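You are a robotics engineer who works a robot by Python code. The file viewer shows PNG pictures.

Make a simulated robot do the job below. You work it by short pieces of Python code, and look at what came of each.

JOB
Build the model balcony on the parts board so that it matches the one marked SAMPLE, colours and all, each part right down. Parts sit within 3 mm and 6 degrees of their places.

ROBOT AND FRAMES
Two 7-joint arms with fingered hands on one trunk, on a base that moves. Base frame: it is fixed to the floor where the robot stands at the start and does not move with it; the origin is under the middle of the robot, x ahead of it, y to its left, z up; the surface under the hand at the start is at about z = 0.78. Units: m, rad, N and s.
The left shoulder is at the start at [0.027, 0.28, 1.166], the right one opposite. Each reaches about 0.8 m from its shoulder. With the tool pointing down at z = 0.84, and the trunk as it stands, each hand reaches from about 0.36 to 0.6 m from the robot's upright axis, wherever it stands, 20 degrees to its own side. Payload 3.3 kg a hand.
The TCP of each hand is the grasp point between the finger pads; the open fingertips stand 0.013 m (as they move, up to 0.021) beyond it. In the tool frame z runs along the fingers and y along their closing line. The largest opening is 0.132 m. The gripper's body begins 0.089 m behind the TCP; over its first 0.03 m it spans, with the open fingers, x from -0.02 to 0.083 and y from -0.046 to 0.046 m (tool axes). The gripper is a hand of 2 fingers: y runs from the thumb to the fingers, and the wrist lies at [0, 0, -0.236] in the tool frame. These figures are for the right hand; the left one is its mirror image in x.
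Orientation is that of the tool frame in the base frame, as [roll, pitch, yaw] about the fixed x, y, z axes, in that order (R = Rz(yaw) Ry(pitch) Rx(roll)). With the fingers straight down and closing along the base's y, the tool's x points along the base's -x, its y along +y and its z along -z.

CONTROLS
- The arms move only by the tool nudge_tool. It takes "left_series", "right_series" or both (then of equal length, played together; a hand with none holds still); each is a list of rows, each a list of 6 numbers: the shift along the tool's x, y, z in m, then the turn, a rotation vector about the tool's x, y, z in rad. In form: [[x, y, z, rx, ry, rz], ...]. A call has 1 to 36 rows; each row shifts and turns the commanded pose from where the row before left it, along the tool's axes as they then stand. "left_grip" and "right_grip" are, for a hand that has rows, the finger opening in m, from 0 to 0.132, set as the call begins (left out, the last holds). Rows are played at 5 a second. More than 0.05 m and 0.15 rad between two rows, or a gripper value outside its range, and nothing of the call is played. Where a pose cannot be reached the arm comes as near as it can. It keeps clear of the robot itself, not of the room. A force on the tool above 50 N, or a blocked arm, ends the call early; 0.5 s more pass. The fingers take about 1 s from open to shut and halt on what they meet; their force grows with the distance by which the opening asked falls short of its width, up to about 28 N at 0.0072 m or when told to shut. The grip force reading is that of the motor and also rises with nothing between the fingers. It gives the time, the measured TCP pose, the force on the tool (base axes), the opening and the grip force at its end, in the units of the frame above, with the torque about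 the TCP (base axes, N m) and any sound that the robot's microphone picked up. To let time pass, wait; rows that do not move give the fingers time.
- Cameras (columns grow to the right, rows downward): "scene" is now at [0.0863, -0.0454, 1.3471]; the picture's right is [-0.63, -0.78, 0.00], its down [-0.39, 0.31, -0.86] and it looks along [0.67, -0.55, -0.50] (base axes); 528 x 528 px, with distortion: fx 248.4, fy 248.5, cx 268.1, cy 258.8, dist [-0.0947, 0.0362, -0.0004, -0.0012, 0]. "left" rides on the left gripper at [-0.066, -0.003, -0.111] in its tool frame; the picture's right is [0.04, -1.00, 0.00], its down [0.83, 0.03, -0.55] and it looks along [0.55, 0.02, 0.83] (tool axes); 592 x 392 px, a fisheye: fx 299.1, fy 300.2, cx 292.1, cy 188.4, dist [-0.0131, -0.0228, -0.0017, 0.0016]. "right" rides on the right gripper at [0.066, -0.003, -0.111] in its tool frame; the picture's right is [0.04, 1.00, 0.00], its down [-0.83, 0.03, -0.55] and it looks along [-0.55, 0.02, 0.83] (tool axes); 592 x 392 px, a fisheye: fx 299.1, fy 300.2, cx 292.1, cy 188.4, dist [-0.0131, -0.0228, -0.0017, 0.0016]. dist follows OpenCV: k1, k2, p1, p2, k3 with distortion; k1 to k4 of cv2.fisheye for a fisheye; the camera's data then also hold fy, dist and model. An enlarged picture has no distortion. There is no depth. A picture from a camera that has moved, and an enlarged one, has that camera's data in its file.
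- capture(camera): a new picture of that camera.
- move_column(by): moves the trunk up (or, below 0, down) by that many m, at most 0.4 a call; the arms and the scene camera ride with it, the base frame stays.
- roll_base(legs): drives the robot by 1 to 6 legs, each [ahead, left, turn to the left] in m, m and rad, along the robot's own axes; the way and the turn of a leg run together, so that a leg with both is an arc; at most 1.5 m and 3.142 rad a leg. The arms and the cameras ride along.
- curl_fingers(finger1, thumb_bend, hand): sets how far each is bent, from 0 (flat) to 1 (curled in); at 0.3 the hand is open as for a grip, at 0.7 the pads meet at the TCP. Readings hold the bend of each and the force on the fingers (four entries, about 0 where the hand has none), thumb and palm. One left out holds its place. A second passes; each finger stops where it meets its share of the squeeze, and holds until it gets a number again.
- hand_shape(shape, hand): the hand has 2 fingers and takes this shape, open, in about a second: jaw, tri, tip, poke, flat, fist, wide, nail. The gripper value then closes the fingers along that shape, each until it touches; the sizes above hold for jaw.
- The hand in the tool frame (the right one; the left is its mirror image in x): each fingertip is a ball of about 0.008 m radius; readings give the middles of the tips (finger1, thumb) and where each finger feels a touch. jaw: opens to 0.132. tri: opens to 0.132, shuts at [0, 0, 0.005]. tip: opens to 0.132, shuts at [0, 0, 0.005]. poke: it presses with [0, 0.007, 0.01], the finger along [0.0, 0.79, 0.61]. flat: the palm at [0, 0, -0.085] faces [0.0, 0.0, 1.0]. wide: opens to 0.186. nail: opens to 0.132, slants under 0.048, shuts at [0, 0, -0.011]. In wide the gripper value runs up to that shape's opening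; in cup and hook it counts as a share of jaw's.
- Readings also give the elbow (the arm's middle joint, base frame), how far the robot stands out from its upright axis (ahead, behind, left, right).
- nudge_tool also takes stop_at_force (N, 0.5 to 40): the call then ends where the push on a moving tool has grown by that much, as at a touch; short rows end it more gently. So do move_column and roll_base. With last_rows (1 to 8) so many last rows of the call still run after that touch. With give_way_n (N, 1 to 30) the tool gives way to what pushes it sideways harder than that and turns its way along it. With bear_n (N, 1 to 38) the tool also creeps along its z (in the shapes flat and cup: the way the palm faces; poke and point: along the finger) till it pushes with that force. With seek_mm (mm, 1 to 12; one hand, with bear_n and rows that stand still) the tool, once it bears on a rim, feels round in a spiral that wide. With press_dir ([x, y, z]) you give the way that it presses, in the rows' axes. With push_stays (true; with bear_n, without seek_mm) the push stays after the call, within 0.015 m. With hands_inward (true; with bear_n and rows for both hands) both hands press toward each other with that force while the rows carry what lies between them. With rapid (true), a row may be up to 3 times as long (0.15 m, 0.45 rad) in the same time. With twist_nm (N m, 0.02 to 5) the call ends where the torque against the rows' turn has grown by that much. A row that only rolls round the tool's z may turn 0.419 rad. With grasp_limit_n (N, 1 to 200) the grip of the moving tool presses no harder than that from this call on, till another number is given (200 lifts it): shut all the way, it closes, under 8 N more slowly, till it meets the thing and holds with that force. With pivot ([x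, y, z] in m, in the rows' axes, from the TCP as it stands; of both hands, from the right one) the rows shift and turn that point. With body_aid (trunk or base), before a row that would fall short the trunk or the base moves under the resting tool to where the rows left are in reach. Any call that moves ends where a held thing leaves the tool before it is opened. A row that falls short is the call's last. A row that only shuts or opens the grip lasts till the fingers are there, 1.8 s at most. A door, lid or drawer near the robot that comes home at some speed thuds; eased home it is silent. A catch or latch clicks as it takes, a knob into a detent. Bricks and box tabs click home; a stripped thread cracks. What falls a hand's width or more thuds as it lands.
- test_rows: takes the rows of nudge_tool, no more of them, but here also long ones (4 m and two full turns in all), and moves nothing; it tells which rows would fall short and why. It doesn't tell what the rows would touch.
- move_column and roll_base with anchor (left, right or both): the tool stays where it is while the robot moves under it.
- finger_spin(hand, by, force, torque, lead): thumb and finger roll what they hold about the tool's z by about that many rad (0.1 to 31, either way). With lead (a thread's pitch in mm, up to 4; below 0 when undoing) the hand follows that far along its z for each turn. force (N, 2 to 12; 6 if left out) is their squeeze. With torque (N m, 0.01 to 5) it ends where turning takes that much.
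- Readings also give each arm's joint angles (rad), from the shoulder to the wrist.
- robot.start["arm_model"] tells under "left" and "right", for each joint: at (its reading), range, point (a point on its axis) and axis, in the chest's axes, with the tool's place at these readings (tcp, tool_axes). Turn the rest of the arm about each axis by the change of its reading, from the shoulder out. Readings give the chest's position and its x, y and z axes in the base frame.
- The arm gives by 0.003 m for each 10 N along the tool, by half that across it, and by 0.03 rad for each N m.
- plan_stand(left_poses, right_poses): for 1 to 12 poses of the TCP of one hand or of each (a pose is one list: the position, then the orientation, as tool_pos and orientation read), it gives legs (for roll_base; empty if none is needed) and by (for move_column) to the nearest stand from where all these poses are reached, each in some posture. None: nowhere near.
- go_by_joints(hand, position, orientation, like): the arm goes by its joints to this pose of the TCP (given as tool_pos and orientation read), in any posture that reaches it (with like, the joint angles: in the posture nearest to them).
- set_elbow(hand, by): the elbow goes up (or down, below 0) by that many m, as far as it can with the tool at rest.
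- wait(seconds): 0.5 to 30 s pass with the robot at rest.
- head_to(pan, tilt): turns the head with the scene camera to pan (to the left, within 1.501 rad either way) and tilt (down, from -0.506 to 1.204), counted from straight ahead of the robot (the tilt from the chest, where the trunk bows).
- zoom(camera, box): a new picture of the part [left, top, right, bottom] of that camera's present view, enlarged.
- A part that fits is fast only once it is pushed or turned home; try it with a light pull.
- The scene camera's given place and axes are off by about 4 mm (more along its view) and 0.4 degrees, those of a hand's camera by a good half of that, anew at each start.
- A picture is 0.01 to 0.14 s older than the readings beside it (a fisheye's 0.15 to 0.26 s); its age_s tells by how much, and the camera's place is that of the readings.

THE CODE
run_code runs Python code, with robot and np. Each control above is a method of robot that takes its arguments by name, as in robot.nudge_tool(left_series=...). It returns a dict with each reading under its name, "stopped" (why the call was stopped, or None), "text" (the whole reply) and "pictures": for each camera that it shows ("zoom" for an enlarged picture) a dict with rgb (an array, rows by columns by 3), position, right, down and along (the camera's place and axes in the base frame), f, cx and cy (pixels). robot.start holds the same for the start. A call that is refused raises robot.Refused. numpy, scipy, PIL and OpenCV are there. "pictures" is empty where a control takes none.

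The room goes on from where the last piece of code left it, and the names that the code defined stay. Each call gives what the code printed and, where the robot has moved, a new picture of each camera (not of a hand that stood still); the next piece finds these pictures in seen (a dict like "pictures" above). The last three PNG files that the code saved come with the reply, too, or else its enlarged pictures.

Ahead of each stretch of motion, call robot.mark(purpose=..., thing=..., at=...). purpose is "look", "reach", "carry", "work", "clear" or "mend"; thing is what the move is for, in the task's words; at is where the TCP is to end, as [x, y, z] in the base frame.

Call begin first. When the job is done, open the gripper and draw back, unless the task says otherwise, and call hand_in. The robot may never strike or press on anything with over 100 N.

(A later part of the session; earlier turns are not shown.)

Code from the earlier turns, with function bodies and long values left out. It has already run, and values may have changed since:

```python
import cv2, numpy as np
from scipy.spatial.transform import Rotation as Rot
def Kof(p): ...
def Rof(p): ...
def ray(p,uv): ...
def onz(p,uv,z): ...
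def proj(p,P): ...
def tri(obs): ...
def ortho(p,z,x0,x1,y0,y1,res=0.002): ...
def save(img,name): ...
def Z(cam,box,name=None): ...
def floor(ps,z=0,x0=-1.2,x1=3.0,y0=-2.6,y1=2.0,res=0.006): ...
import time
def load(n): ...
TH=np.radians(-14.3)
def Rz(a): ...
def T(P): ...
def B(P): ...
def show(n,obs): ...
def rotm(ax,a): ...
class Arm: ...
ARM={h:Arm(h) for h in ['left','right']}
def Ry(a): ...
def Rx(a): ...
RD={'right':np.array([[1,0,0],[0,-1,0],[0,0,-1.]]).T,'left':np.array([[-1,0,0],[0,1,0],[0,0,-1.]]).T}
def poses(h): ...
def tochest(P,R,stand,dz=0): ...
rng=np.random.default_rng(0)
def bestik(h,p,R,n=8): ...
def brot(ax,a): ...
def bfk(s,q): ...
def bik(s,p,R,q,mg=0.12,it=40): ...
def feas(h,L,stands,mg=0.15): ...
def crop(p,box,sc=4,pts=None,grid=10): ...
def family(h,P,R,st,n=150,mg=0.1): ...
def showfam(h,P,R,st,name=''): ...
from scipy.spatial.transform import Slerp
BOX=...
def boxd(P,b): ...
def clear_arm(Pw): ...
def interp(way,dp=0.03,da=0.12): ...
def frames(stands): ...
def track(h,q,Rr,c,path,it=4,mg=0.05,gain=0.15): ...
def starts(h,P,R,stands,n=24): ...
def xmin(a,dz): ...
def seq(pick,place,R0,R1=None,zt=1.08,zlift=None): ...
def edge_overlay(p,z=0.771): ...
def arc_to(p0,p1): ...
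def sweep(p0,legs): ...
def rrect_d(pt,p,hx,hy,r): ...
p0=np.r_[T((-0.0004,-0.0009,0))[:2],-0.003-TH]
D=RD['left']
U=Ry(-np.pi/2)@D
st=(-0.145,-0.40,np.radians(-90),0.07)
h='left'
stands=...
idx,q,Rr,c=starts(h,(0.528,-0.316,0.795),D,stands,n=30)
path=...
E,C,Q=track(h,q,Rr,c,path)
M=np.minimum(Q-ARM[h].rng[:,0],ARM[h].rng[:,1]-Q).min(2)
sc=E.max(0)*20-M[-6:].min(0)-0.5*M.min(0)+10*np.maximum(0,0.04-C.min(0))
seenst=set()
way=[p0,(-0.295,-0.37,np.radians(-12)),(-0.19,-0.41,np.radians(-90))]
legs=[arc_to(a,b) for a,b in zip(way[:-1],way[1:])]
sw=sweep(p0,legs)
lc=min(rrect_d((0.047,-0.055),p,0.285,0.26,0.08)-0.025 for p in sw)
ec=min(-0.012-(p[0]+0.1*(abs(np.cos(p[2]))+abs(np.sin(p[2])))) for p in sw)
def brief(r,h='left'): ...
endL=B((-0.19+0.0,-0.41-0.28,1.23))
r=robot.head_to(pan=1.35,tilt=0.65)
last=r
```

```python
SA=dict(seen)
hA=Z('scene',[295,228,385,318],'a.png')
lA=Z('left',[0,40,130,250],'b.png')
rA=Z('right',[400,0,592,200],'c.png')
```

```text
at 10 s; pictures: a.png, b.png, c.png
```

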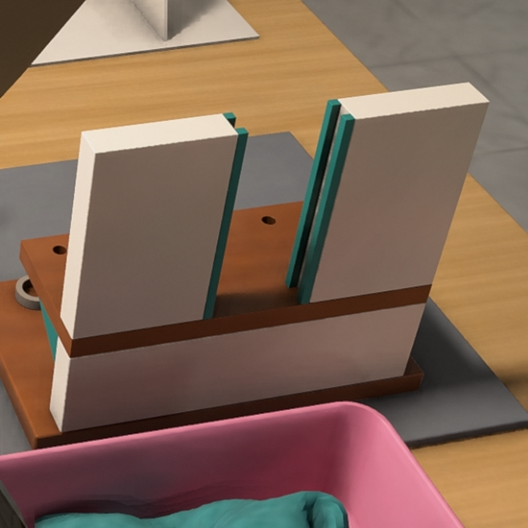

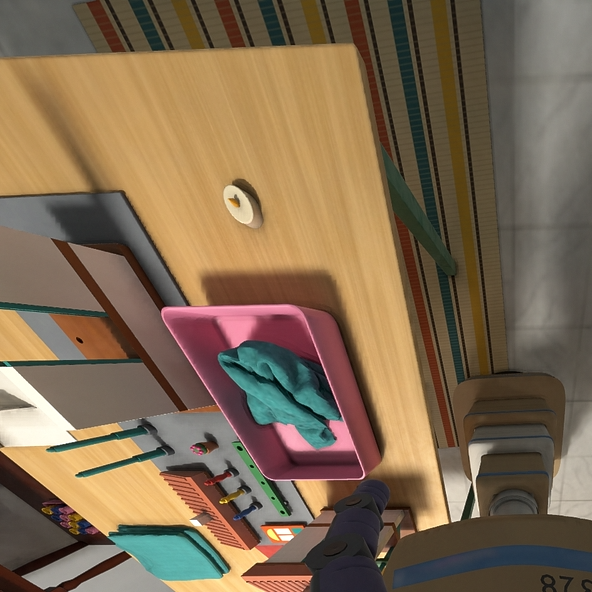

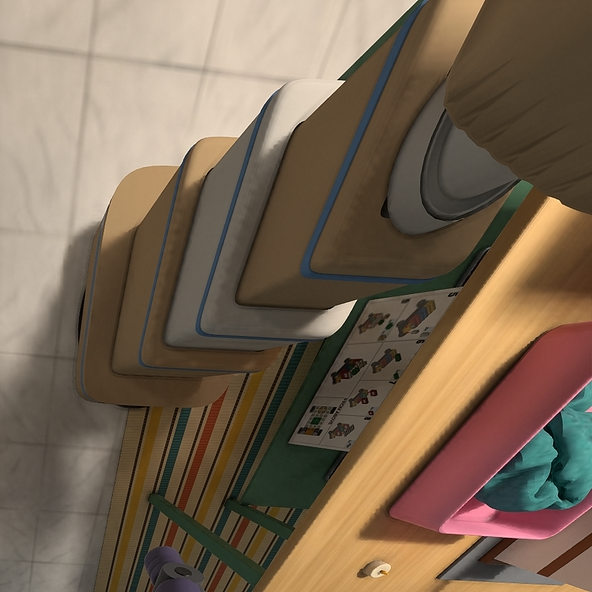

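```python
print('feet',T(onz(rA,(152,497),0)),T(onz(rA,(226,503),0)))
for z in (0.1,0.2,0.3,0.4): print(z,T(onz(rA,(238,499),z)),T(onz(rA,(325,341),z)))
u1=Z('scene',[340,400,470,528],'a.png')
u2=Z('right',[470,80,560,170],'b.png')
lA2=Z('left',[0,0,60,120],'c.png')
```

```text
feet [ 0.0269 -1.0342  0.    ] [ 0.4066 -1.0445  0.    ]
0.1 [ 0.3719 -0.9934  0.1   ] [ 0.3913 -0.4397  0.1   ]
0.2 [ 0.2875 -0.9653  0.2   ] [ 0.3054 -0.457   0.2   ]
0.3 [ 0.2032 -0.9371  0.3   ] [ 0.2194 -0.4744  0.3   ]
0.4 [ 0.1188 -0.9089  0.4   ] [ 0.1335 -0.4917  0.4   ]
at 10 s; pictures: a.png, b.png, c.png
```

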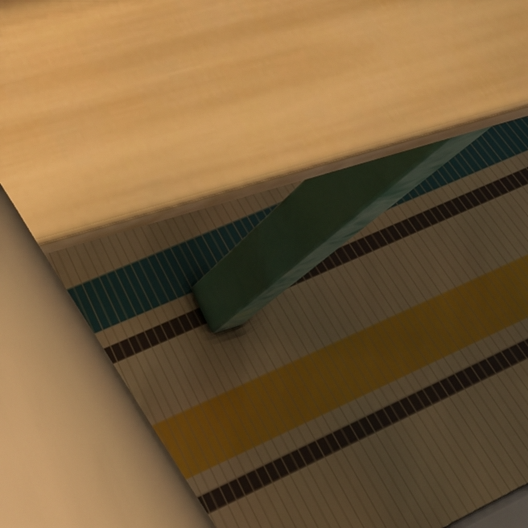

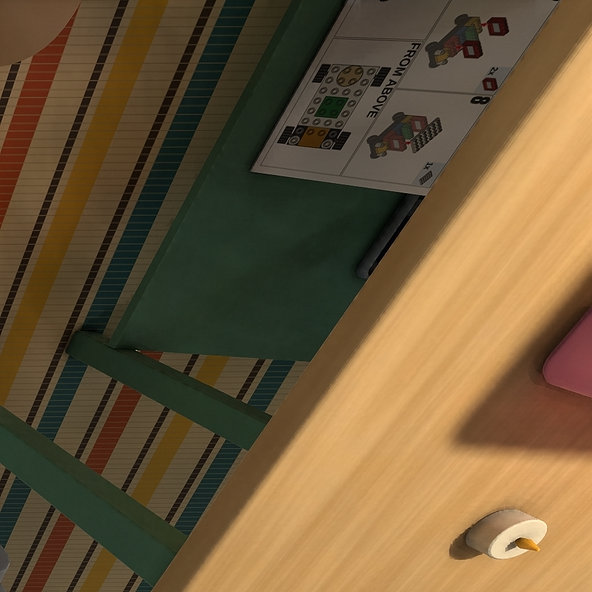

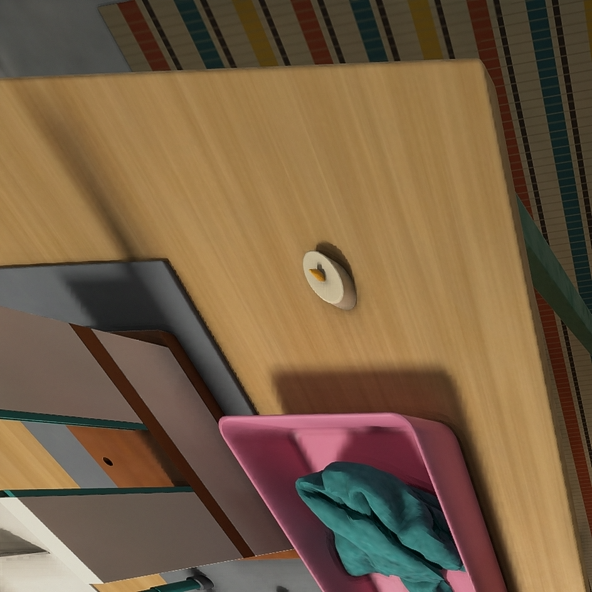

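```python
RT=Rz(TH)
def pose(r=None,h='left'):
    r=last if r is None else r
    return T(r[h+'_tool_pos']),RT.T@Rot.from_euler('xyz',r[h+'_orientation']).as_matrix()
def smooth_path(way,vmax=0.04,wmax=0.13,blend=0.05,ease=2.0,vend=None):
    # way: list of (P,R); returns list of poses at row times, corners rounded
    Ps=[];Rs=[];S=[0]
    for (P0,R0),(P1,R1) in zip(way[:-1],way[1:]):
        P0=np.array(P0,float);P1=np.array(P1,float); rv=Rot.from_matrix(R1@R0.T).as_rotvec()
        L=max(np.linalg.norm(P1-P0)/vmax,np.linalg.norm(rv)/wmax,1e-6); n=max(2,int(L*20))
        for k in range(0 if not Ps else 1,n+1):
            Ps.append(P0+(P1-P0)*k/n); Rs.append(Rot.from_rotvec(rv*k/n).as_matrix()@R0)
    Ps=np.array(Ps); Qs=Rot.from_matrix(np.array(Rs)).as_quat()
    for i in range(1,len(Qs)):
        if Qs[i]@Qs[i-1]<0: Qs[i]*=-1
    w=int(blend/vmax*20)
    if w>0 and len(way)>2:
        X=np.c_[Ps,Qs]; Y=X.copy(); N=len(X)
        for i in range(N):
            k=min(w,i,N-1-i); Y[i]=X[i-k:i+k+1].mean(0)
        Ps=Y[:,:3];Qs=Y[:,3:]/np.linalg.norm(Y[:,3:],axis=1,keepdims=True)
    RR=Rot.from_quat(Qs)
    ds=np.maximum(np.linalg.norm(np.diff(Ps,axis=0),axis=1)/vmax,(RR[1:]*RR[:-1].inv()).magnitude()/wmax)+1e-9
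    s=np.r_[0,np.cumsum(ds)]; Ltot=s[-1]
    n=max(1,int(np.ceil(Ltot+min(ease,Ltot*1.5))))
    v=np.array([min(1,(k+0.7)/(ease+0.5),(n-k-0.3)/(ease+0.5)) for k in range(n)])
    while v.sum()<Ltot*0.999:
        n+=1; v=np.array([min(1,(k+0.7)/(ease+0.5),(n-k-0.3)/(ease+0.5)) for k in range(n)])
    u=np.cumsum(v)/v.sum()*Ltot; u=np.minimum(u,Ltot)
    sl=Slerp(s,RR)
    return [(np.array([np.interp(x,s,Ps[:,j]) for j in range(3)]),sl(x).as_matrix()) for x in u]
def torows(start,path):
    rows=[];P,R=start
    for P1,R1 in path:
        rows.append([float(x) for x in np.r_[R.T@(P1-P),Rot.from_matrix(R.T@R1).as_rotvec()]]); P,R=P1,R1
    return rows
CMD=[None]
def start_pose():
    m=pose()
    if CMD[0] is not None and np.linalg.norm(CMD[0][0]-m[0])<0.004 and Rot.from_matrix(CMD[0][1]@m[1].T).magnitude()<0.03: return CMD[0]
    return m
def plan(way,**k):
    s0=start_pose(); path=smooth_path([s0]+[(np.array(P,float),R) for P,R in way],**k); return torows(s0,path),path
def test(way,**k):
    rows,path=plan(way,**k)
    try: r=robot.test_rows(left_series=rows[:36]); print(len(rows),'rows:',r['text'])
    except Exception as e: print('ERR',e)
LOG=[]
def go(way,grip=None,opt={},hold=0,**k):
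    global last
    rows,path=plan(way,**k); rows+= [[0.0]*6]*hold
    assert len(rows)<=36,len(rows)
    kw=dict(opt)
    if grip is not None: kw['left_grip']=float(grip)
    r=robot.nudge_tool(left_series=rows,**kw); last=r
    CMD[0]=path[-1] if r['stopped'] is None and not any(x in opt for x in('bear_n','give_way_n','seek_mm')) else None
    brief(r); P,R=pose(r)
    print('   err mm',((P-path[-1][0])*1000).round(1),'rot mrad',(Rot.from_matrix(R@path[-1][1].T).as_rotvec()*1000).round(1),'rows',len(rows))
    extra=[l for l in r['text'].split('\n') if not l.startswith(('left_','right_','clock','trunk','robot x','stands','chest','head'))]
    if extra: print('   ',extra)
    LOG.append(r); return r
def mark(purpose,thing,P): robot.mark(purpose=purpose,thing=thing,at=[round(float(v),4) for v in B(P)])
print(pose())
test([((0.52,-0.72,1.11),D)])
test([((0.50,-0.68,1.11),D),((0.528,-0.45,1.02),D),((0.528,-0.316,0.88),D)],vmax=0.049)
```

```text
(array([-0.1961, -0.6868,  1.2316]), array([[-0.0108,  0.9999,  0.0076],
       [ 0.9999,  0.0108, -0.0029],
       [-0.003 ,  0.0076, -1.    ]]))
21 rows: left hand would fall short: row 13, 14, 15, 16, 17, 18, 19, 20, 21 (row 13: joint 3, 5 at its end (1 is at the shoulder); short by 0.035 m and 0.07 rad; another posture of the arm reaches the last pose; with body_aid the robot looks for a place from which the rows are in reach)
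left fingertips at the last pose, as now bent (base frame): [[0.702, -0.6, 1.103], [0.664, -0.744, 1.103]]
26 rows: left hand would fall short: row 10, 11, 12, 13, 14, 15, 16, 17, 18, 19, 20, 21, 22, 23, 24, 25, 26 (row 10: joint 1, 3, 5 at its end (1 is at the shoulder); short by 0.012 m and 0.035 rad; another posture of the arm reaches the last pose; with body_aid the robot looks for a place from which the rows are in reach)
left fingertips at the last pose, as now bent (base frame): [[0.81, -0.21, 0.874], [0.773, -0.354, 0.874]]
at 10 s; pictures: scene
```

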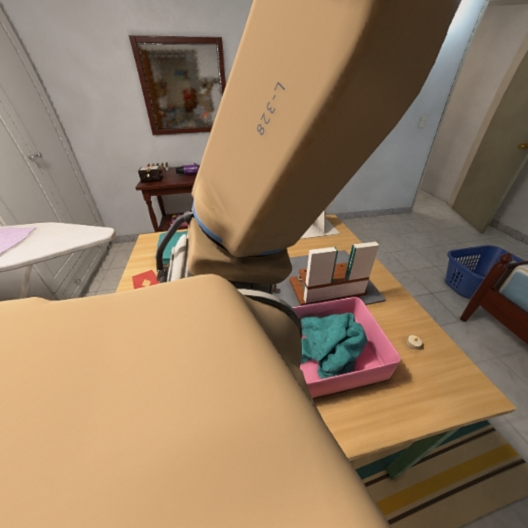

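```python
def chestframe(r=None):
    r=last if r is None else r
    Rc=np.array(r['chest axes']).T; u,_,vt=np.linalg.svd(Rc); Rc=RT.T@(u@vt)
    c=T(r['chest position'])
    p,R=ARM['left'].fk(r['left_joint angles']); P,Rm=pose(r)
    return Rc,c+(P-(Rc@p+c))
def fkT(q):
    Rc,c=chestframe(); p,R,P,A=bfk(ARM['left'],np.atleast_2d(np.array(q,float)))
    return p@Rc.T+c,Rc@R,P@Rc.T+c
def ikT(P,R,q0,center=0.3,it=80):
    Rc,c=chestframe(); return ARM['left'].ik(Rc.T@(np.array(P)-c),Rc.T@R,q0,it=it,center=center)
def jpath(qs,n=10):
    for a,b in zip(qs[:-1],qs[1:]):
        q=np.linspace(a,b,n+1); p,R,P=fkT(q); d=(p[-1]-p[0])/np.linalg.norm(p[-1]-p[0]); cl=clear_arm(P)
        for i in range(n+1): print('  tcp',p[i].round(2),'z',R[i][:,2].round(2),'elbow',P[i,3].round(2),'dev %.2f clr %.2f'%(np.linalg.norm(np.cross(p[i]-p[0],d)),cl[i]))
        print()
qc=np.array(last['left_joint angles'])
Rc,c=chestframe(); print(c-T(last['chest position']))
for P in [(0.50,-0.66,1.10),(0.48,-0.70,1.10)]:
    qv,e=ikT(P,D,[2.1,0.6,2.2,1.0,0.8,0.9,-0.4]); print(qv.round(2),e)
jpath([qc,qv])
qd,e=ikT((0.528,-0.316,0.795),D,[2.0,1.48,1.98,1.27,0.79,0.25,-1.28]); print(qd.round(2),e)
qu,e=ikT((0.426,-0.79,1.13),U,[0.72,-0.28,0.38,1.73,1.15,0.22,0.74]); print(qu.round(2),e)
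ql,e=ikT((0.528,-0.34,0.95),D,qd); print(ql.round(2),e)
jpath([ql,qu])
```

```text
[0.0109 0.0049 0.0003]
[ 2.48  0.71  1.96  1.01  0.99  1.07 -0.35] 1.1467774773049003e-05
[ 2.42  0.67  2.07  0.97  0.99  1.1  -0.25] 1.695696258316491e-05
  tcp [-0.2  -0.69  1.23] z [ 0.02  0.   -1.  ] elbow [-0.01 -0.53  1.5 ] dev 0.00 clr 0.16
  tcp [-0.3  -0.57  1.3 ] z [-0.29  0.15 -0.95] elbow [ 0.01 -0.53  1.5 ] dev 0.12 clr 0.16
  tcp [-0.32 -0.44  1.42] z [-0.49  0.38 -0.78] elbow [ 0.04 -0.53  1.51] dev 0.29 clr 0.16
  tcp [-0.24 -0.3   1.55] z [-0.54  0.63 -0.56] elbow [ 0.07 -0.54  1.51] dev 0.48 clr 0.16
  tcp [-0.08 -0.21  1.64] z [-0.41  0.84 -0.35] elbow [ 0.11 -0.54  1.51] dev 0.64 clr 0.16
  tcp [ 0.14 -0.18  1.67] z [-0.15  0.96 -0.25] elbow [ 0.14 -0.54  1.5 ] dev 0.71 clr 0.16
  tcp [ 0.35 -0.21  1.61] z [ 0.14  0.95 -0.29] elbow [ 0.18 -0.55  1.48] dev 0.68 clr 0.16
  tcp [ 0.52 -0.29  1.48] z [ 0.35  0.81 -0.47] elbow [ 0.21 -0.56  1.46] dev 0.56 clr 0.16
  tcp [ 0.59 -0.42  1.32] z [ 0.4   0.58 -0.71] elbow [ 0.24 -0.56  1.44] dev 0.37 clr 0.16
  tcp [ 0.57 -0.56  1.18] z [ 0.27  0.29 -0.92] elbow [ 0.26 -0.57  1.42] dev 0.17 clr 0.16
  tcp [ 0.48 -0.7   1.1 ] z [ 0. -0. -1.] elbow [ 0.28 -0.57  1.39] dev 0.00 clr 0.16

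[ 2.35  1.6   1.78  0.99  0.69  0.47 -1.25] 1.6017374426980425e-06
[ 0.72 -0.19  0.42  1.66  1.14  0.13  0.79] 4.0390176306042135e-07
[ 2.47  1.24  1.22  1.23  1.18  0.43 -1.04] 1.6993338163448054e-05
  tcp [ 0.53 -0.34  0.95] z [ 0.  0. -1.] elbow [ 0.36 -0.45  1.31] dev 0.00 clr 0.13
  tcp [ 0.56 -0.31  1.03] z [ 0.13  0.23 -0.96] elbow [ 0.35 -0.49  1.33] dev 0.09 clr 0.15
  tcp [ 0.59 -0.3   1.11] z [ 0.27  0.42 -0.87] elbow [ 0.33 -0.54  1.33] dev 0.17 clr 0.16
  tcp [ 0.6  -0.33  1.19] z [ 0.41  0.56 -0.72] elbow [ 0.31 -0.58  1.33] dev 0.24 clr 0.16
  tcp [ 0.61 -0.38  1.25] z [ 0.55  0.64 -0.54] elbow [ 0.28 -0.63  1.3 ] dev 0.28 clr 0.16
  tcp [ 0.61 -0.45  1.29] z [ 0.67  0.65 -0.35] elbow [ 0.24 -0.66  1.27] dev 0.30 clr 0.16
  tcp [ 0.59 -0.53  1.31] z [ 0.78  0.6  -0.19] elbow [ 0.21 -0.68  1.22] dev 0.29 clr 0.16
  tcp [ 0.57 -0.61  1.29] z [ 0.87  0.48 -0.06] elbow [ 0.17 -0.69  1.17] dev 0.25 clr 0.16
  tcp [ 0.53 -0.69  1.26] z [0.94 0.33 0.02] elbow [ 0.13 -0.68  1.12] dev 0.18 clr 0.15
  tcp [ 0.48 -0.75  1.2 ] z [0.99 0.16 0.04] elbow [ 0.08 -0.66  1.07] dev 0.10 clr 0.13
  tcp [ 0.43 -0.79  1.13] z [ 1. -0.  0.] elbow [ 0.04 -0.63  1.04] dev 0.00 clr 0.11
at 10 s; pictures: none, as the robot has not moved
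```

```python
def goj(P,R,like):
    global last
    r=robot.go_by_joints(hand='left',position=[float(v) for v in B(P)],orientation=[float(v) for v in Rot.from_matrix(RT@R).as_euler('xyz')],like=[float(v) for v in like])
    last=r; CMD[0]=(np.array(P,float),R); brief(r); Pm,Rm=pose(r)
    print('   err mm',((Pm-P)*1000).round(1),'rot mrad',(Rot.from_matrix(Rm@R.T).as_rotvec()*1000).round(1)); LOG.append(r); return r
P=np.array((0.50,-0.64,1.10))
qv,e=ikT(P,D,[2.3,0.7,2.0,1.0,0.9,1.0,-0.4]); print(qv.round(2),e)
mark('reach','door on the parts board',P)
try:
    r=goj(P,D,qv); print(r['text'][:300])
except robot.Refused as ex: print('refused',ex)
```

```text
[ 2.5   0.68  1.87  1.09  1.01  1.02 -0.41] 7.766503190407466e-06
refused it found no way there; nothing moved
at 10 s; pictures: scene
```

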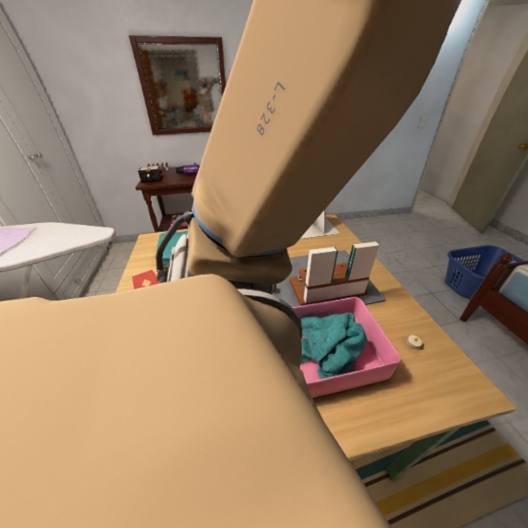

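```python
from scipy.optimize import minimize, differential_evolution
AL=ARM['left']
def segcost(a,b,n=12):
    q=np.linspace(a,b,n+1); p,R,P=fkT(q); d=p[-1]-p[0]; L=np.linalg.norm(d); d/=L
    t=np.clip((p-p[0])@d,0,L); dev=np.linalg.norm(p-p[0]-t[:,None]*d,axis=1).max()
    sink=min(p[0,2],p[-1,2])-p[:,2].min()
    cl=min(clear_arm(P).min(), np.min([boxd(p,b).min() for b in BOX.values()])-0.03)
    ax=T(last['chest position'])[:2]
    body=min(np.linalg.norm(P[:,3:,:2]-ax,axis=2).min(),np.linalg.norm(p[:,:2]-ax,axis=1).min())
    return dev,sink,cl,body,np.linalg.norm(np.diff(p,axis=0),axis=1).sum()
def cost(x,qa,qb):
    qs=[qa]+list(x.reshape(-1,7))+[qb]; c=0
    for a,b in zip(qs[:-1],qs[1:]):
        dev,sink,cl,body,L=segcost(a,b)
        c+=L+0.05*np.linalg.norm(b-a)+30*max(0,dev-0.14)+30*max(0,sink-0.02)+30*max(0,0.06-cl)+30*max(0,0.24-body)
    return c
t=time.time()
bnd=[(lo+0.15,hi-0.15) for lo,hi in AL.rng]; bnd[3]=(0.45,2.3)
rs=differential_evolution(cost,bnd,args=(qc,qv),popsize=12,maxiter=70,seed=1,polish=False,tol=1e-4)
print(rs.fun,rs.x.round(2),time.time()-t)
qm=rs.x
print(np.round(segcost(qc,qm),3),np.round(segcost(qm,qv),3))
jpath([qc,qm,qv],6)
```

```text
8.787752095654799 [ 2.81  1.97 -1.97  2.3   1.32  1.7  -0.96] 15.980321645736694
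[0.119 0.    0.061 0.215 0.494] [0.342 0.018 0.061 0.298 1.106]
  tcp [-0.2  -0.69  1.23] z [ 0.02  0.   -1.  ] elbow [-0.01 -0.53  1.5 ] dev 0.00 clr 0.16
  tcp [-0.17 -0.66  1.29] z [-0.27  0.15 -0.95] elbow [ 0.1  -0.53  1.51] dev 0.06 clr 0.16
  tcp [-0.13 -0.62  1.35] z [-0.49  0.27 -0.83] elbow [ 0.2  -0.52  1.49] dev 0.10 clr 0.16
  tcp [-0.06 -0.57  1.38] z [-0.63  0.35 -0.69] elbow [ 0.28 -0.5   1.43] dev 0.12 clr 0.16
  tcp [ 0.01 -0.51  1.38] z [-0.74  0.37 -0.56] elbow [ 0.34 -0.47  1.35] dev 0.11 clr 0.16
  tcp [ 0.07 -0.46  1.35] z [-0.83  0.34 -0.44] elbow [ 0.37 -0.43  1.26] dev 0.06 clr 0.12
  tcp [ 0.1  -0.42  1.3 ] z [-0.92  0.25 -0.3 ] elbow [ 0.36 -0.4   1.16] dev 0.00 clr 0.06

  tcp [ 0.1  -0.42  1.3 ] z [-0.92  0.25 -0.3 ] elbow [ 0.36 -0.4   1.16] dev 0.00 clr 0.06
  tcp [ 0.09 -0.38  1.36] z [-0.93 -0.01 -0.37] elbow [ 0.37 -0.4   1.23] dev 0.06 clr 0.10
  tcp [ 0.09 -0.27  1.37] z [-0.94 -0.04 -0.34] elbow [ 0.37 -0.41  1.28] dev 0.14 clr 0.13
  tcp [ 0.15 -0.16  1.29] z [-0.9   0.17 -0.41] elbow [ 0.36 -0.43  1.32] dev 0.26 clr 0.15
  tcp [ 0.3  -0.16  1.17] z [-0.67  0.4  -0.63] elbow [ 0.34 -0.46  1.36] dev 0.34 clr 0.16
  tcp [ 0.47 -0.33  1.09] z [-0.28  0.37 -0.89] elbow [ 0.32 -0.5   1.38] dev 0.27 clr 0.16
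  tcp [ 0.5  -0.64  1.1 ] z [ 0. -0. -1.] elbow [ 0.28 -0.55  1.41] dev 0.00 clr 0.16
at 10 s; pictures: none, as the robot has not moved
```

```python
t=time.time(); best=[]
for x0 in [[1.8,0.3,0,0.46,0,0,-0.9],[1.7,0.2,-1.0,0.46,-0.3,0,-0.9],[1.9,0.6,1.0,0.46,0.3,0,-0.6],[1.2,0.1,0,1.2,0,-0.8,-0.9],[1.5,0.3,0,0.5,0,-1.0,-0.9]]:
    rs=minimize(cost,np.array(x0,float),args=(qc,qv),method='Powell',bounds=bnd,options=dict(maxfev=900,xtol=1e-2,ftol=1e-3))
    rs2=minimize(cost,np.array(x0,float),args=(qc,qv),method='SLSQP',bounds=bnd,options=dict(maxiter=60))
    for r_ in (rs,rs2): best.append((r_.fun,r_.x)); print(round(r_.fun,2),r_.x.round(2),np.round(segcost(qc,r_.x),2),np.round(segcost(r_.x,qv),2))
print(time.time()-t)
qm=min(best,key=lambda b:b[0])[1]
jpath([qc,qm,qv],6)
```

```text
10.26 [ 1.74  1.59  0.01  1.43 -1.31  1.86 -0.91] [0.14 0.   0.13 0.19 0.7 ] [0.36 0.02 0.09 0.4  1.07]
8.78 [ 2.82  1.97 -1.98  2.3   1.32  1.67 -0.93] [0.12 0.   0.06 0.22 0.5 ] [0.34 0.02 0.06 0.3  1.1 ]
9.79 [ 1.66  1.94 -1.16  2.3   1.32  1.85 -0.91] [0.11 0.   0.12 0.2  0.48] [0.34 0.03 0.06 0.29 1.15]
10.48 [ 2.82 -0.04  0.28  2.24  1.32  1.86 -0.78] [0.23 0.   0.16 0.04 0.76] [0.14 0.   0.09 0.29 0.61]
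9.46 [ 0.23  1.1   1.21  0.46 -1.32  1.85 -0.82] [0.27 0.   0.06 0.21 1.26] [0.22 0.02 0.06 0.51 0.66]
8.82 [ 2.75  1.95 -1.95  2.3   1.32  1.72 -0.87] [0.12 0.   0.07 0.22 0.49] [0.34 0.02 0.07 0.3  1.11]
16.45 [-0.33  0.26 -0.78  1.36  1.31  1.01 -0.88] [ 0.18  0.   -0.05  0.22  0.87] [ 0.32  0.   -0.05  0.24  1.34]
11.12 [ 2.31  0.31  0.58  2.26  1.19  1.81 -0.86] [0.25 0.   0.16 0.04 0.81] [0.14 0.   0.09 0.32 0.59]
10.31 [ 1.83  1.54  0.06  1.54 -1.32  1.86 -0.91] [0.14 0.   0.13 0.17 0.68] [0.34 0.02 0.09 0.38 1.04]
9.45 [ 1.35  1.95 -2.17  2.3   1.32  1.86 -0.93] [0.06 0.   0.06 0.22 0.41] [0.36 0.02 0.06 0.31 1.37]
11.43274998664856
  tcp [-0.2  -0.69  1.23] z [ 0.02  0.   -1.  ] elbow [-0.01 -0.53  1.5 ] dev 0.00 clr 0.16
  tcp [-0.18 -0.66  1.29] z [-0.27  0.14 -0.95] elbow [ 0.1  -0.53  1.51] dev 0.06 clr 0.16
  tcp [-0.13 -0.62  1.35] z [-0.49  0.26 -0.83] elbow [ 0.2  -0.52  1.49] dev 0.10 clr 0.16
  tcp [-0.06 -0.57  1.39] z [-0.65  0.34 -0.69] elbow [ 0.28 -0.5   1.43] dev 0.12 clr 0.16
  tcp [ 0.01 -0.51  1.39] z [-0.75  0.37 -0.55] elbow [ 0.34 -0.47  1.35] dev 0.11 clr 0.16
  tcp [ 0.07 -0.46  1.36] z [-0.84  0.35 -0.42] elbow [ 0.37 -0.43  1.26] dev 0.06 clr 0.12
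  tcp [ 0.1  -0.42  1.3 ] z [-0.92  0.27 -0.27] elbow [ 0.36 -0.4   1.16] dev 0.00 clr 0.06

  tcp [ 0.1  -0.42  1.3 ] z [-0.92  0.27 -0.27] elbow [ 0.36 -0.4   1.16] dev 0.00 clr 0.06
  tcp [ 0.09 -0.37  1.36] z [-0.93  0.01 -0.36] elbow [ 0.37 -0.4   1.23] dev 0.06 clr 0.10
  tcp [ 0.09 -0.26  1.37] z [-0.94 -0.02 -0.35] elbow [ 0.37 -0.41  1.28] dev 0.14 clr 0.13
  tcp [ 0.16 -0.16  1.29] z [-0.89  0.18 -0.41] elbow [ 0.36 -0.43  1.32] dev 0.26 clr 0.15
  tcp [ 0.3  -0.16  1.17] z [-0.66  0.4  -0.63] elbow [ 0.34 -0.46  1.36] dev 0.34 clr 0.16
  tcp [ 0.47 -0.33  1.09] z [-0.28  0.36 -0.89] elbow [ 0.32 -0.5   1.38] dev 0.26 clr 0.16
  tcp [ 0.5  -0.64  1.1 ] z [ 0. -0. -1.] elbow [ 0.28 -0.55  1.41] dev 0.00 clr 0.16
at 10 s; pictures: none, as the robot has not moved
```

```python
def famT(P,R,n=300,mg=0.1,pr=True,sep=0.4):
    Rc,c=chestframe(); p=Rc.T@(np.array(P)-c); Rr=Rc.T@R
    q0=AL.rng[:,0]+rng.random((n,7))*(AL.rng[:,1]-AL.rng[:,0])
    q,e,Pj=bik(AL,np.tile(p,(n,1)),np.tile(Rr,(n,1,1)),q0,mg=mg,it=50)
    q=q[e<1e-3]; out=[]
    if len(q)==0: return []
    Pj=fkT(q)[2]; cl=clear_arm(Pj)
    for i in np.argsort(q[:,2]):
        if all(np.abs(q[i]-o).max()>sep for o in out):
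            out.append(q[i])
            if pr: print('    ',q[i].round(2),'elbow',Pj[i,3].round(2),'m %.2f cl %.2f'%(AL.margin(q[i]).min(),cl[i]))
    return out
print('view'); Fv=famT((0.48,-0.62,1.10),D)
print('pick'); Fp=famT((0.528,-0.316,0.795),D)
qa=[q for q in Fv if q[2]<0]
for q in qa: print(q.round(2),'from now',np.round(segcost(qc,q),2),'to upright',np.round(segcost(q,qu),2))
```

```text
view
     [-0.25  2.47 -0.82  1.42 -0.39  1.01 -1.34] elbow [ 0.27 -0.49  1.45] m 0.10 cl 0.16
     [-0.18  2.35 -0.61  1.34 -0.86  0.94 -1.63] elbow [ 0.29 -0.48  1.43] m 0.22 cl 0.16
     [-0.16  2.2  -0.35  1.2  -1.29  0.8  -1.9 ] elbow [ 0.32 -0.47  1.4 ] m 0.17 cl 0.16
     [ 2.34  0.61  1.61  1.17  1.37  0.76 -0.29] elbow [ 0.27 -0.58  1.4 ] m 0.10 cl 0.16
     [ 2.51  0.57  1.79  1.32  0.96  0.92 -0.54] elbow [ 0.26 -0.56  1.43] m 0.45 cl 0.16
     [ 2.68  0.57  1.97  1.41  0.48  1.   -0.83] elbow [ 0.25 -0.54  1.45] m 0.29 cl 0.16
     [ 2.79  0.6   2.13  1.44  0.06  1.03 -1.08] elbow [ 0.26 -0.51  1.45] m 0.18 cl 0.16
pick
     [ 1.88  2.06 -2.47  0.85 -1.    0.31 -2.65] elbow [ 0.34 -0.31  1.19] m 0.10 cl 0.07
     [ 0.15  1.5  -2.46  0.93  0.84  0.41 -1.11] elbow [ 0.37 -0.4   1.21] m 0.10 cl 0.08
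     [-0.18  1.53 -2.04  0.96  0.75  0.45 -1.19] elbow [ 0.37 -0.4   1.21] m 0.52 cl 0.08
     [ 2.39  2.21 -1.7   0.44 -1.37 -0.67  2.9 ] elbow [ 0.33 -0.32  1.14] m 0.10 cl 0.04
     [-0.73  1.54 -1.43  0.99  0.69  0.47 -1.25] elbow [ 0.37 -0.4   1.22] m 0.43 cl 0.08
     [ 2.79  2.41 -1.1   0.73 -1.16 -1.54  2.37] elbow [ 0.29 -0.34  1.06] m 0.16 cl -0.03
     [ 2.87  1.61  1.21  0.97  0.74  0.45 -1.21] elbow [ 0.37 -0.4   1.21] m 0.10 cl 0.08
     [-0.75  0.93  1.44  0.44 -1.37 -0.67  2.9 ] elbow [ 0.33 -0.32  1.14] m 0.10 cl 0.04
     [ 2.5   1.6   1.62  0.98  0.7   0.47 -1.24] elbow [ 0.37 -0.4   1.22] m 0.47 cl 0.08
     [-0.1   0.71  1.65  0.88  0.95 -1.64  0.54] elbow [ 0.29 -0.39  1.05] m 0.36 cl -0.05
     [-0.13  0.6   1.74  1.06  0.36 -1.71  1.06] elbow [ 0.27 -0.38  1.02] m 0.30 cl -0.05
     [-0.53  0.81  1.87  0.56 -1.31 -1.24  2.63] elbow [ 0.31 -0.32  1.1 ] m 0.15 cl -0.00
     [ 0.03  0.92  1.88  0.58  1.3  -1.3   0.08] elbow [ 0.33 -0.41  1.09] m 0.17 cl -0.00
     [-0.14  0.59  1.88  1.08 -0.19 -1.71  1.48] elbow [ 0.27 -0.38  1.02] m 0.30 cl -0.05
     [-0.18  0.63  2.    1.   -0.65 -1.69  1.86] elbow [ 0.27 -0.37  1.03] m 0.31 cl -0.05
     [ 2.11  1.6   2.04  0.99  0.66  0.48 -1.27] elbow [ 0.37 -0.39  1.22] m 0.52 cl 0.08
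     [ 0.09  1.11  2.41  0.45  1.37 -0.74 -0.19] elbow [ 0.35 -0.41  1.13] m 0.10 cl 0.04
     [ 1.73  1.61  2.46  1.01  0.62  0.49 -1.3 ] elbow [ 0.37 -0.39  1.22] m 0.11 cl 0.08
[-0.25  2.47 -0.82  1.42 -0.39  1.01 -1.34] from now [0.2  0.12 0.02 0.22 0.91] to upright [0.26 0.07 0.01 0.33 0.99]
[-0.18  2.35 -0.61  1.34 -0.86  0.94 -1.63] from now [0.19 0.12 0.01 0.22 0.9 ] to upright [0.26 0.07 0.   0.33 0.98]
[-0.16  2.2  -0.35  1.2  -1.29  0.8  -1.9 ] from now [ 0.2   0.11 -0.    0.22  0.91] to upright [ 0.24  0.07 -0.    0.33  0.92]
at 10 s; pictures: none, as the robot has not moved
```

```python
def Rtool(z,cam):
    z=np.array(z,float);z/=np.linalg.norm(z); x=-np.array(cam,float); x-=z*(x@z); x/=np.linalg.norm(x)
    return np.stack([x,np.cross(z,x),z],1)
def testlong(way,n=4):
    s0=start_pose(); w=[s0]+[(np.array(P,float),R) for P,R in way]; path=[]
    for (P0,R0),(P1,R1) in zip(w[:-1],w[1:]):
        rv=Rot.from_matrix(R1@R0.T).as_rotvec()
        for k in range(1,n+1): path.append((P0+(P1-P0)*k/n,Rot.from_rotvec(rv*k/n).as_matrix()@R0))
    r=robot.test_rows(left_series=torows(s0,path)); print('  ',r['text'].split('\n')[0][:260]); return r
def simT(way,q0=None,verbose=True):
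    Rc,c=chestframe(); q0=np.array(last['left_joint angles']) if q0 is None else np.array(q0)
    p,R,_=fkT(q0); path=interp([(p[0],R[0])]+[(np.array(P,float),R_) for P,R_ in way])
    E,C,Q=track('left',q0[None],Rc[None],c[None],path)
    if verbose:
        for i in list(range(0,len(path),4))+[len(path)-1]: print('   ',i,path[i][0].round(2),'e %.3f cl %.2f'%(E[i,0],C[i,0]),Q[i,0].round(2),fkT(Q[i,0])[2][0,3].round(2))
    return E[:,0],C[:,0],Q[:,0]
Fw=Rtool((0,-1,0),(0,0,1))
W=[((0.1,-0.98,1.2),Fw),((0.426,-0.79,1.13),U),((0.48,-0.55,1.06),Ry(-0.6)@D),((0.528,-0.316,0.87),D)]
testlong(W); _=simT(W)
```

```text
left hand would fall short: row 5, 7, 8, 9, 10, 11, 12, 13, 14, 15, 16 (row 5: joint 3, 7 at its end (1 is at the shoulder); short by 0.076 m and 0.297 rad; another posture of the arm reaches the last pose; with body_aid the robot looks for a place from which 
    0 [-0.17 -0.71  1.23] e 0.000 cl 0.16 [ 2.81 -0.12 -2.    1.53 -0.95  1.12 -1.37] [ 0.01 -0.53  1.51]
    4 [-0.09 -0.79  1.22] e 0.000 cl 0.16 [ 2.79  0.16 -1.98  1.96 -1.04  0.47 -1.34] [ 0.09 -0.54  1.51]
    8 [-0.01 -0.88  1.21] e 0.000 cl 0.16 [ 2.64  0.36 -2.13  2.27 -1.1  -0.31 -1.31] [ 0.16 -0.57  1.48]
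    12 [ 0.08 -0.96  1.2 ] e 0.001 cl 0.16 [ 2.28  0.78 -2.39  2.21 -0.31 -1.12 -2.29] [ 0.27 -0.6   1.37]
    16 [ 0.17 -0.94  1.18] e 0.000 cl 0.16 [ 2.13  0.87 -2.44  2.22 -0.04 -1.52 -2.53] [ 0.29 -0.6   1.33]
    20 [ 0.26 -0.88  1.16] e 0.000 cl 0.15 [ 1.78  1.01 -2.12  2.19  0.05 -1.92 -2.78] [ 0.31 -0.59  1.27]
    24 [ 0.36 -0.83  1.14] e 0.040 cl 0.13 [ 1.5   1.18 -1.79  2.   -0.   -1.96 -2.82] [ 0.34 -0.55  1.23]
    28 [ 0.43 -0.76  1.12] e 0.058 cl 0.11 [ 0.96  1.3  -1.19  1.86  0.06 -1.96 -2.94] [ 0.35 -0.51  1.2 ]
    32 [ 0.46 -0.66  1.09] e 0.055 cl -0.01 [ 0.05  0.57  0.71  2.2  -1.03 -1.96 -2.95] [ 0.26 -0.45  1.01]
    36 [ 0.48 -0.55  1.06] e 0.172 cl 0.06 [ 0.46  0.33  1.37  1.98 -1.42 -1.96 -2.95] [ 0.2  -0.54  1.01]
    40 [ 0.5  -0.46  0.99] e 0.153 cl 0.01 [ 0.19  0.5   1.29  1.62 -1.42 -1.96 -2.95] [ 0.25 -0.47  1.01]
    44 [ 0.51 -0.38  0.92] e 0.163 cl 0.05 [ 0.05  1.1   1.63  0.53 -1.42 -1.96 -2.95] [ 0.35 -0.42  1.14]
    47 [ 0.53 -0.32  0.87] e 0.193 cl 0.02 [-0.16  1.02  2.03  0.55 -1.42 -1.96 -2.95] [ 0.34 -0.38  1.12]
at 10 s; pictures: scene
```

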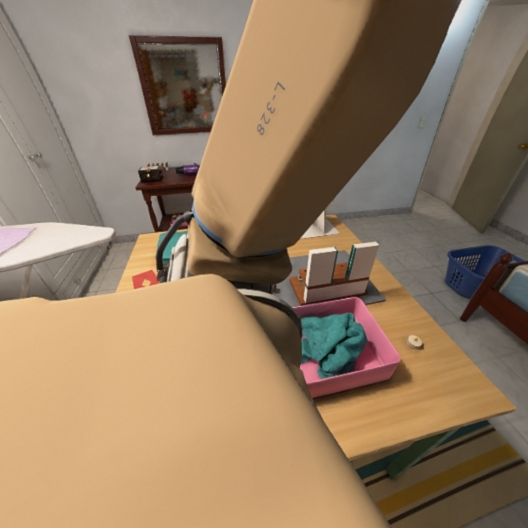

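```python
jpath([qc,qu])
t=time.time(); best=[]
for x0 in [(qc+qu)/2,[1.2,0.5,-1.0,1.9,-0.3,0,-0.9],[1.5,0.7,-1.4,1.9,0,-0.3,-0.9]]:
    rs2=minimize(cost,np.array(x0,float),args=(qc,qu),method='SLSQP',bounds=bnd,options=dict(maxiter=60))
    r_=rs2; best.append((r_.fun,r_.x)); print(round(r_.fun,2),r_.x.round(2),np.round(segcost(qc,r_.x),2),np.round(segcost(r_.x,qu),2))
_=simT([((0.48,-0.55,1.06),Ry(-0.6)@D),((0.528,-0.316,0.87),D)],qu)
```

```text
tcp [-0.2  -0.69  1.23] z [ 0.02  0.   -1.  ] elbow [-0.01 -0.53  1.5 ] dev 0.00 clr 0.16
  tcp [-0.28 -0.62  1.2 ] z [-0.16  0.2  -0.97] elbow [-0.01 -0.58  1.47] dev 0.07 clr 0.16
  tcp [-0.35 -0.53  1.23] z [-0.36  0.46 -0.81] elbow [-0.01 -0.62  1.44] dev 0.13 clr 0.16
  tcp [-0.39 -0.46  1.33] z [-0.5   0.71 -0.49] elbow [-0.01 -0.65  1.4 ] dev 0.20 clr 0.16
  tcp [-0.37 -0.43  1.46] z [-0.53  0.85 -0.03] elbow [-0.   -0.68  1.36] dev 0.30 clr 0.16
  tcp [-0.28 -0.48  1.6 ] z [-0.4   0.79  0.46] elbow [ 0.   -0.7   1.31] dev 0.40 clr 0.16
  tcp [-0.15 -0.6   1.68] z [-0.12  0.54  0.83] elbow [ 0.01 -0.71  1.25] dev 0.46 clr 0.16
  tcp [ 0.02 -0.74  1.67] z [0.25 0.2  0.95] elbow [ 0.02 -0.71  1.2 ] dev 0.47 clr 0.16
  tcp [ 0.2  -0.84  1.54] z [ 0.62 -0.07  0.78] elbow [ 0.03 -0.69  1.14] dev 0.38 clr 0.15
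  tcp [ 0.34 -0.87  1.35] z [ 0.9  -0.16  0.41] elbow [ 0.03 -0.67  1.09] dev 0.22 clr 0.14
  tcp [ 0.43 -0.79  1.13] z [ 1. -0.  0.] elbow [ 0.04 -0.63  1.04] dev 0.00 clr 0.11

2.42 [ 1.59  1.2  -0.98  1.24 -0.12  1.07 -0.3 ] [0.14 0.   0.14 0.22 0.61] [0.14 0.   0.1  0.33 0.79]
2.3 [ 0.2   1.49  0.1   1.11 -0.6   1.62  0.03] [0.12 0.   0.1  0.22 0.73] [0.14 0.   0.06 0.33 0.48]
2.48 [ 1.8   1.4  -0.97  1.61 -0.02  0.74 -0.85] [0.13 0.   0.14 0.22 0.61] [0.14 0.   0.1  0.33 0.85]
    0 [ 0.43 -0.76  1.12] e 0.000 cl 0.11 [ 0.72 -0.2   0.44  1.8   1.19  0.    0.66] [ 0.04 -0.63  1.04]
    4 [ 0.46 -0.66  1.09] e 0.000 cl 0.14 [ 1.03 -0.16  0.81  2.21  1.39 -0.33 -0.08] [ 0.06 -0.68  1.1 ]
    8 [ 0.48 -0.55  1.06] e 0.000 cl 0.16 [ 1.71  0.23  1.31  2.19  1.32 -0.21 -0.87] [ 0.17 -0.69  1.29]
    12 [ 0.5  -0.46  0.99] e 0.000 cl 0.10 [ 1.92  0.63  1.52  2.01  1.17 -0.15 -1.11] [ 0.27 -0.63  1.32]
    16 [ 0.51 -0.38  0.92] e 0.000 cl 0.08 [ 2.01  1.06  1.6   1.61  1.09  0.06 -1.15] [ 0.35 -0.53  1.3 ]
    19 [ 0.53 -0.32  0.87] e 0.000 cl 0.10 [ 2.1   1.44  1.64  1.08  1.09  0.34 -1.04] [ 0.37 -0.43  1.25]
at 10 s; pictures: none, as the robot has not moved
```

```python
qm=best[0][1]
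jpath([qc,qm,qu],5)
pm,Rm,_=fkT(qm)
mark('reach','door on the parts board',(0.426,-0.79,1.13))
try:
    r=goj(pm[0],Rm[0],qm)
    qq=np.array(r['left_joint angles']); sc_=segcost(qq,qu); print(np.round(sc_,2))
    if np.abs(qq-qm).max()<0.35 and sc_[2]>0.05:
        r=goj(np.array((0.426,-0.79,1.13)),U,qu)
except robot.Refused as ex: print('refused',ex)
```

```text
tcp [-0.2  -0.69  1.23] z [ 0.02  0.   -1.  ] elbow [-0.01 -0.53  1.5 ] dev 0.00 clr 0.16
  tcp [-0.23 -0.68  1.28] z [-0.4   0.21 -0.89] elbow [ 0.07 -0.59  1.48] dev 0.06 clr 0.16
  tcp [-0.22 -0.72  1.36] z [-0.75  0.29 -0.59] elbow [ 0.15 -0.63  1.43] dev 0.12 clr 0.16
  tcp [-0.14 -0.79  1.43] z [-0.96  0.19 -0.21] elbow [ 0.23 -0.64  1.37] dev 0.14 clr 0.16
  tcp [ 0.   -0.85  1.47] z [-0.99 -0.06  0.13] elbow [ 0.3  -0.61  1.3 ] dev 0.09 clr 0.16
  tcp [ 0.17 -0.87  1.48] z [-0.86 -0.36  0.35] elbow [ 0.34 -0.55  1.26] dev 0.00 clr 0.14

  tcp [ 0.17 -0.87  1.48] z [-0.86 -0.36  0.35] elbow [ 0.34 -0.55  1.26] dev 0.00 clr 0.14
  tcp [ 0.1  -0.85  1.55] z [-0.76 -0.12  0.64] elbow [ 0.3  -0.61  1.24] dev 0.03 clr 0.15
  tcp [ 0.13 -0.82  1.6 ] z [-0.38  0.06  0.92] elbow [ 0.25 -0.65  1.19] dev 0.08 clr 0.15
  tcp [ 0.26 -0.82  1.56] z [0.21 0.08 0.97] elbow [ 0.18 -0.67  1.13] dev 0.13 clr 0.15
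  tcp [ 0.39 -0.83  1.4 ] z [ 0.77 -0.01  0.64] elbow [ 0.11 -0.66  1.08] dev 0.13 clr 0.13
  tcp [ 0.43 -0.79  1.13] z [ 1. -0.  0.] elbow [ 0.04 -0.63  1.04] dev 0.00 clr 0.11

refused it found no way there; nothing moved
at 10 s; pictures: scene
```

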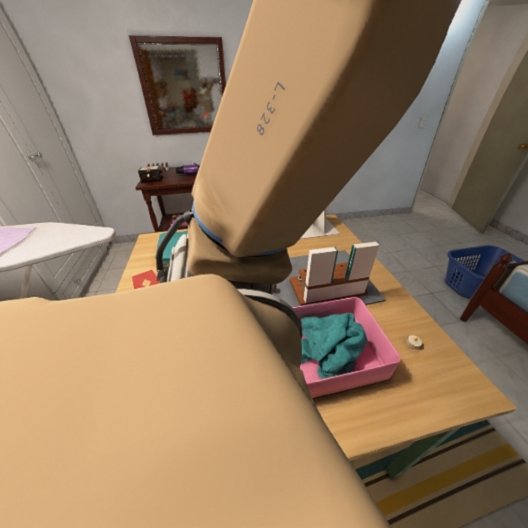

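```python
axT=T(last['chest position'])[:2]
def segcost2(a,b,n=12):
    q=np.linspace(a,b,n+1); p,R,P=fkT(q); d=p[-1]-p[0]; L=np.linalg.norm(d); d/=L
    t=np.clip((p-p[0])@d,0,L); dev=np.linalg.norm(p-p[0]-t[:,None]*d,axis=1).max()
    sink=min(p[0,2],p[-1,2])-p[:,2].min()
    cl=min(clear_arm(P).min(), np.min([boxd(p,b).min() for b in BOX.values()])-0.06)
    body=np.linalg.norm(p[:,:2]-axT,axis=1).min()
    elb=np.linalg.norm(P[:,3,:2]-axT,axis=1).min()
    up=R[:,2,2].max()
    zr=np.arccos(np.clip((R[1:,:,2]*R[:-1,:,2]).sum(1),-1,1)).sum()
    return np.array([dev,sink,cl,body,elb,up,zr,np.linalg.norm(np.diff(p,axis=0),axis=1).sum(),p[:,0].min()])
def cost2(x,qa,qb):
    qs=[qa]+list(x.reshape(-1,7))+[qb]; c=0
    for a,b in zip(qs[:-1],qs[1:]):
        dev,sink,cl,body,elb,up,zr,L,xm=segcost2(a,b)
        c+=L+0.2*zr+0.1*np.linalg.norm(b-a)+30*max(0,dev-0.15)+30*max(0,sink-0.025)+30*max(0,0.06-cl)+30*max(0,0.272-body)+3*max(0,up-0.35)+10*max(0,-0.25-xm)
    return c
bnd=[(lo+0.15,hi-0.15) for lo,hi in AL.rng]; bnd[3]=(0.35,2.3)
t=time.time(); best=[]
seeds=[[1.5,0.3,-1.0,0.8,0,-0.6,-0.3],[1.2,0.6,-1.0,1.5,0,-0.6,-0.3],[1.7,0.2,-1.6,0.5,-0.3,0,-0.3],
       [2.2,0.3,-2.0,1.2,-0.3,0,-1.0,1.0,0.3,-0.4,1.2,0,-0.3,0.3],[1.6,0.6,-1.6,1.4,-0.6,0,-0.6,0.8,0.2,-0.2,1.4,0.3,-0.3,0.5]]
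for x0 in seeds:
    x0=np.array(x0,float)
    r_=minimize(cost2,x0,args=(qc,qu),method='SLSQP',bounds=bnd*(len(x0)//7),options=dict(maxiter=70))
    best.append((r_.fun,r_.x)); qs=[qc]+list(r_.x.reshape(-1,7))+[qu]
    print(round(r_.fun,2),r_.x.round(2))
    for a,b in zip(qs[:-1],qs[1:]): print('     ',segcost2(a,b).round(2))
print(time.time()-t)
```

```text
4.43 [ 2.31  1.49 -1.58  1.43  1.04  1.39 -0.12]
      [ 0.15  0.    0.14  0.27  0.23  0.19  1.85  0.61 -0.22]
      [0.15 0.   0.07 0.33 0.33 0.77 3.16 0.89 0.09]
4.75 [ 0.28  1.68  0.05  1.46 -0.51  0.38 -0.03]
      [ 0.15  0.    0.11  0.27  0.23  0.04  3.07  0.84 -0.25]
      [0.15 0.   0.07 0.74 0.33 0.85 2.83 0.54 0.35]
4.56 [ 2.43  1.06 -1.67  1.05  0.81  1.72 -0.81]
      [ 0.14  0.    0.16  0.27  0.23 -0.2   1.51  0.54 -0.22]
      [0.15 0.   0.07 0.31 0.33 0.82 3.44 0.96 0.  ]
2.71 [ 1.63  0.64 -1.13  1.79 -1.11 -0.47 -0.5   0.38  0.61 -0.19  2.01  0.17 -0.92  0.07]
      [ 0.09  0.    0.16  0.28  0.23 -0.49  1.36  0.39 -0.24]
      [ 0.06  0.    0.06  0.59  0.47  0.01  1.2   0.38 -0.09]
      [0.14 0.   0.06 0.71 0.33 0.35 1.61 0.44 0.22]
2.8 [ 1.67  0.72 -1.32  1.4  -0.79 -0.14 -0.54  0.75  0.53 -0.45  1.42  0.21 -0.7   0.39]
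      [ 0.12  0.    0.16  0.28  0.23 -0.46  1.53  0.51 -0.24]
      [ 0.07  0.    0.12  0.68  0.47 -0.    1.11  0.33 -0.  ]
      [0.15 0.   0.07 0.74 0.33 0.35 1.59 0.51 0.24]
7.571077823638916
at 10 s; pictures: none, as the robot has not moved
```

```python
def cost3(x):
    dev,sink,cl,body,elb,up,zr,L,xm=segcost2(qc,x)
    return L+0.2*zr+0.6*np.linalg.norm(x-qu)+30*max(0,dev-0.16)+30*max(0,sink-0.025)+30*max(0,0.06-cl)+30*max(0,0.272-body)+3*max(0,up-0.3)+10*max(0,-0.27-xm)
out=[]
for x0 in [[0.38,0.61,-0.19,2.01,0.17,-0.92,0.07],[0.75,0.53,-0.45,1.42,0.21,-0.7,0.39],[1.2,0.6,-1.0,1.5,-0.5,-0.6,-0.3]]:
    r_=minimize(cost3,np.array(x0,float),method='SLSQP',bounds=bnd,options=dict(maxiter=80)); print(round(r_.fun,2),r_.x.round(2),segcost2(qc,r_.x).round(2)); out.append((r_.fun,r_.x))
qe=min(out,key=lambda b:b[0])[1]
jpath([qc,qe],8)
pe,Re,_=fkT(qe); print(pe,Re)
_=simT([((0.426,-0.79,1.13),U)],qe)
```

```text
2.05 [ 1.44  0.54 -1.42  1.98 -0.5   0.32  0.8 ] [ 0.03  0.    0.16  0.27  0.23 -0.34  1.33  0.16 -0.27]
2.09 [ 1.6   0.7  -1.5   1.8  -0.02  0.77  0.74] [ 0.06  0.02  0.16  0.27  0.23 -0.    1.66  0.17 -0.25]
2.21 [ 1.22  0.53 -1.37  1.88 -0.71  0.36 -0.11] [ 0.03  0.    0.15  0.27  0.23 -0.43  1.26  0.22 -0.25]
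  tcp [-0.2  -0.69  1.23] z [ 0.02  0.   -1.  ] elbow [-0.01 -0.53  1.5 ] dev 0.00 clr 0.16
  tcp [-0.21 -0.69  1.2 ] z [-0.09  0.1  -0.99] elbow [ 0.02 -0.58  1.48] dev 0.01 clr 0.16
  tcp [-0.22 -0.68  1.17] z [-0.21  0.19 -0.96] elbow [ 0.05 -0.62  1.46] dev 0.01 clr 0.16
  tcp [-0.24 -0.68  1.15] z [-0.34  0.28 -0.9 ] elbow [ 0.07 -0.65  1.43] dev 0.02 clr 0.16
  tcp [-0.25 -0.67  1.14] z [-0.48  0.34 -0.81] elbow [ 0.1  -0.67  1.39] dev 0.02 clr 0.16
  tcp [-0.26 -0.67  1.13] z [-0.61  0.36 -0.7 ] elbow [ 0.13 -0.69  1.34] dev 0.03 clr 0.16
  tcp [-0.27 -0.68  1.13] z [-0.73  0.35 -0.58] elbow [ 0.16 -0.7   1.3 ] dev 0.03 clr 0.16
  tcp [-0.27 -0.69  1.12] z [-0.84  0.3  -0.46] elbow [ 0.18 -0.69  1.25] dev 0.02 clr 0.16
  tcp [-0.26 -0.7   1.12] z [-0.92  0.21 -0.34] elbow [ 0.21 -0.68  1.21] dev 0.00 clr 0.16

[[-0.2629 -0.7003  1.1193]] [[[-0.3648 -0.1695 -0.9155]
  [-0.7893  0.5779  0.2075]
  [ 0.4939  0.7983 -0.3446]]]
    0 [-0.23 -0.7   1.12] e 0.000 cl 0.16 [ 1.54  0.58 -1.43  1.94 -0.6   0.46  0.81] [ 0.22 -0.68  1.24]
    4 [-0.12 -0.72  1.12] e 0.000 cl 0.16 [ 1.95  0.53 -1.69  1.67 -1.02  0.95  0.52] [ 0.2  -0.67  1.34]
    8 [-0.   -0.73  1.12] e 0.000 cl 0.16 [ 2.36  0.15 -2.45  1.41 -1.18  1.37 -0.09] [ 0.1  -0.65  1.43]
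    12 [ 0.11 -0.75  1.13] e 0.042 cl 0.16 [ 2.41  0.1  -2.52  1.6  -1.42  1.04 -0.32] [ 0.09 -0.64  1.44]
    16 [ 0.23 -0.76  1.13] e 0.092 cl 0.16 [ 2.45  0.09 -2.52  1.99 -1.42  0.63 -0.14] [ 0.09 -0.63  1.45]
    20 [ 0.34 -0.78  1.13] e 0.173 cl 0.16 [ 2.56 -0.05 -2.52  2.35 -1.42  0.52  0.03] [ 0.04 -0.6   1.47]
    23 [ 0.43 -0.79  1.13] e 0.274 cl 0.16 [ 2.56 -0.12 -2.52  2.46 -1.42  0.34  0.37] [ 0.03 -0.6   1.47]
at 10 s; pictures: none, as the robot has not moved
```

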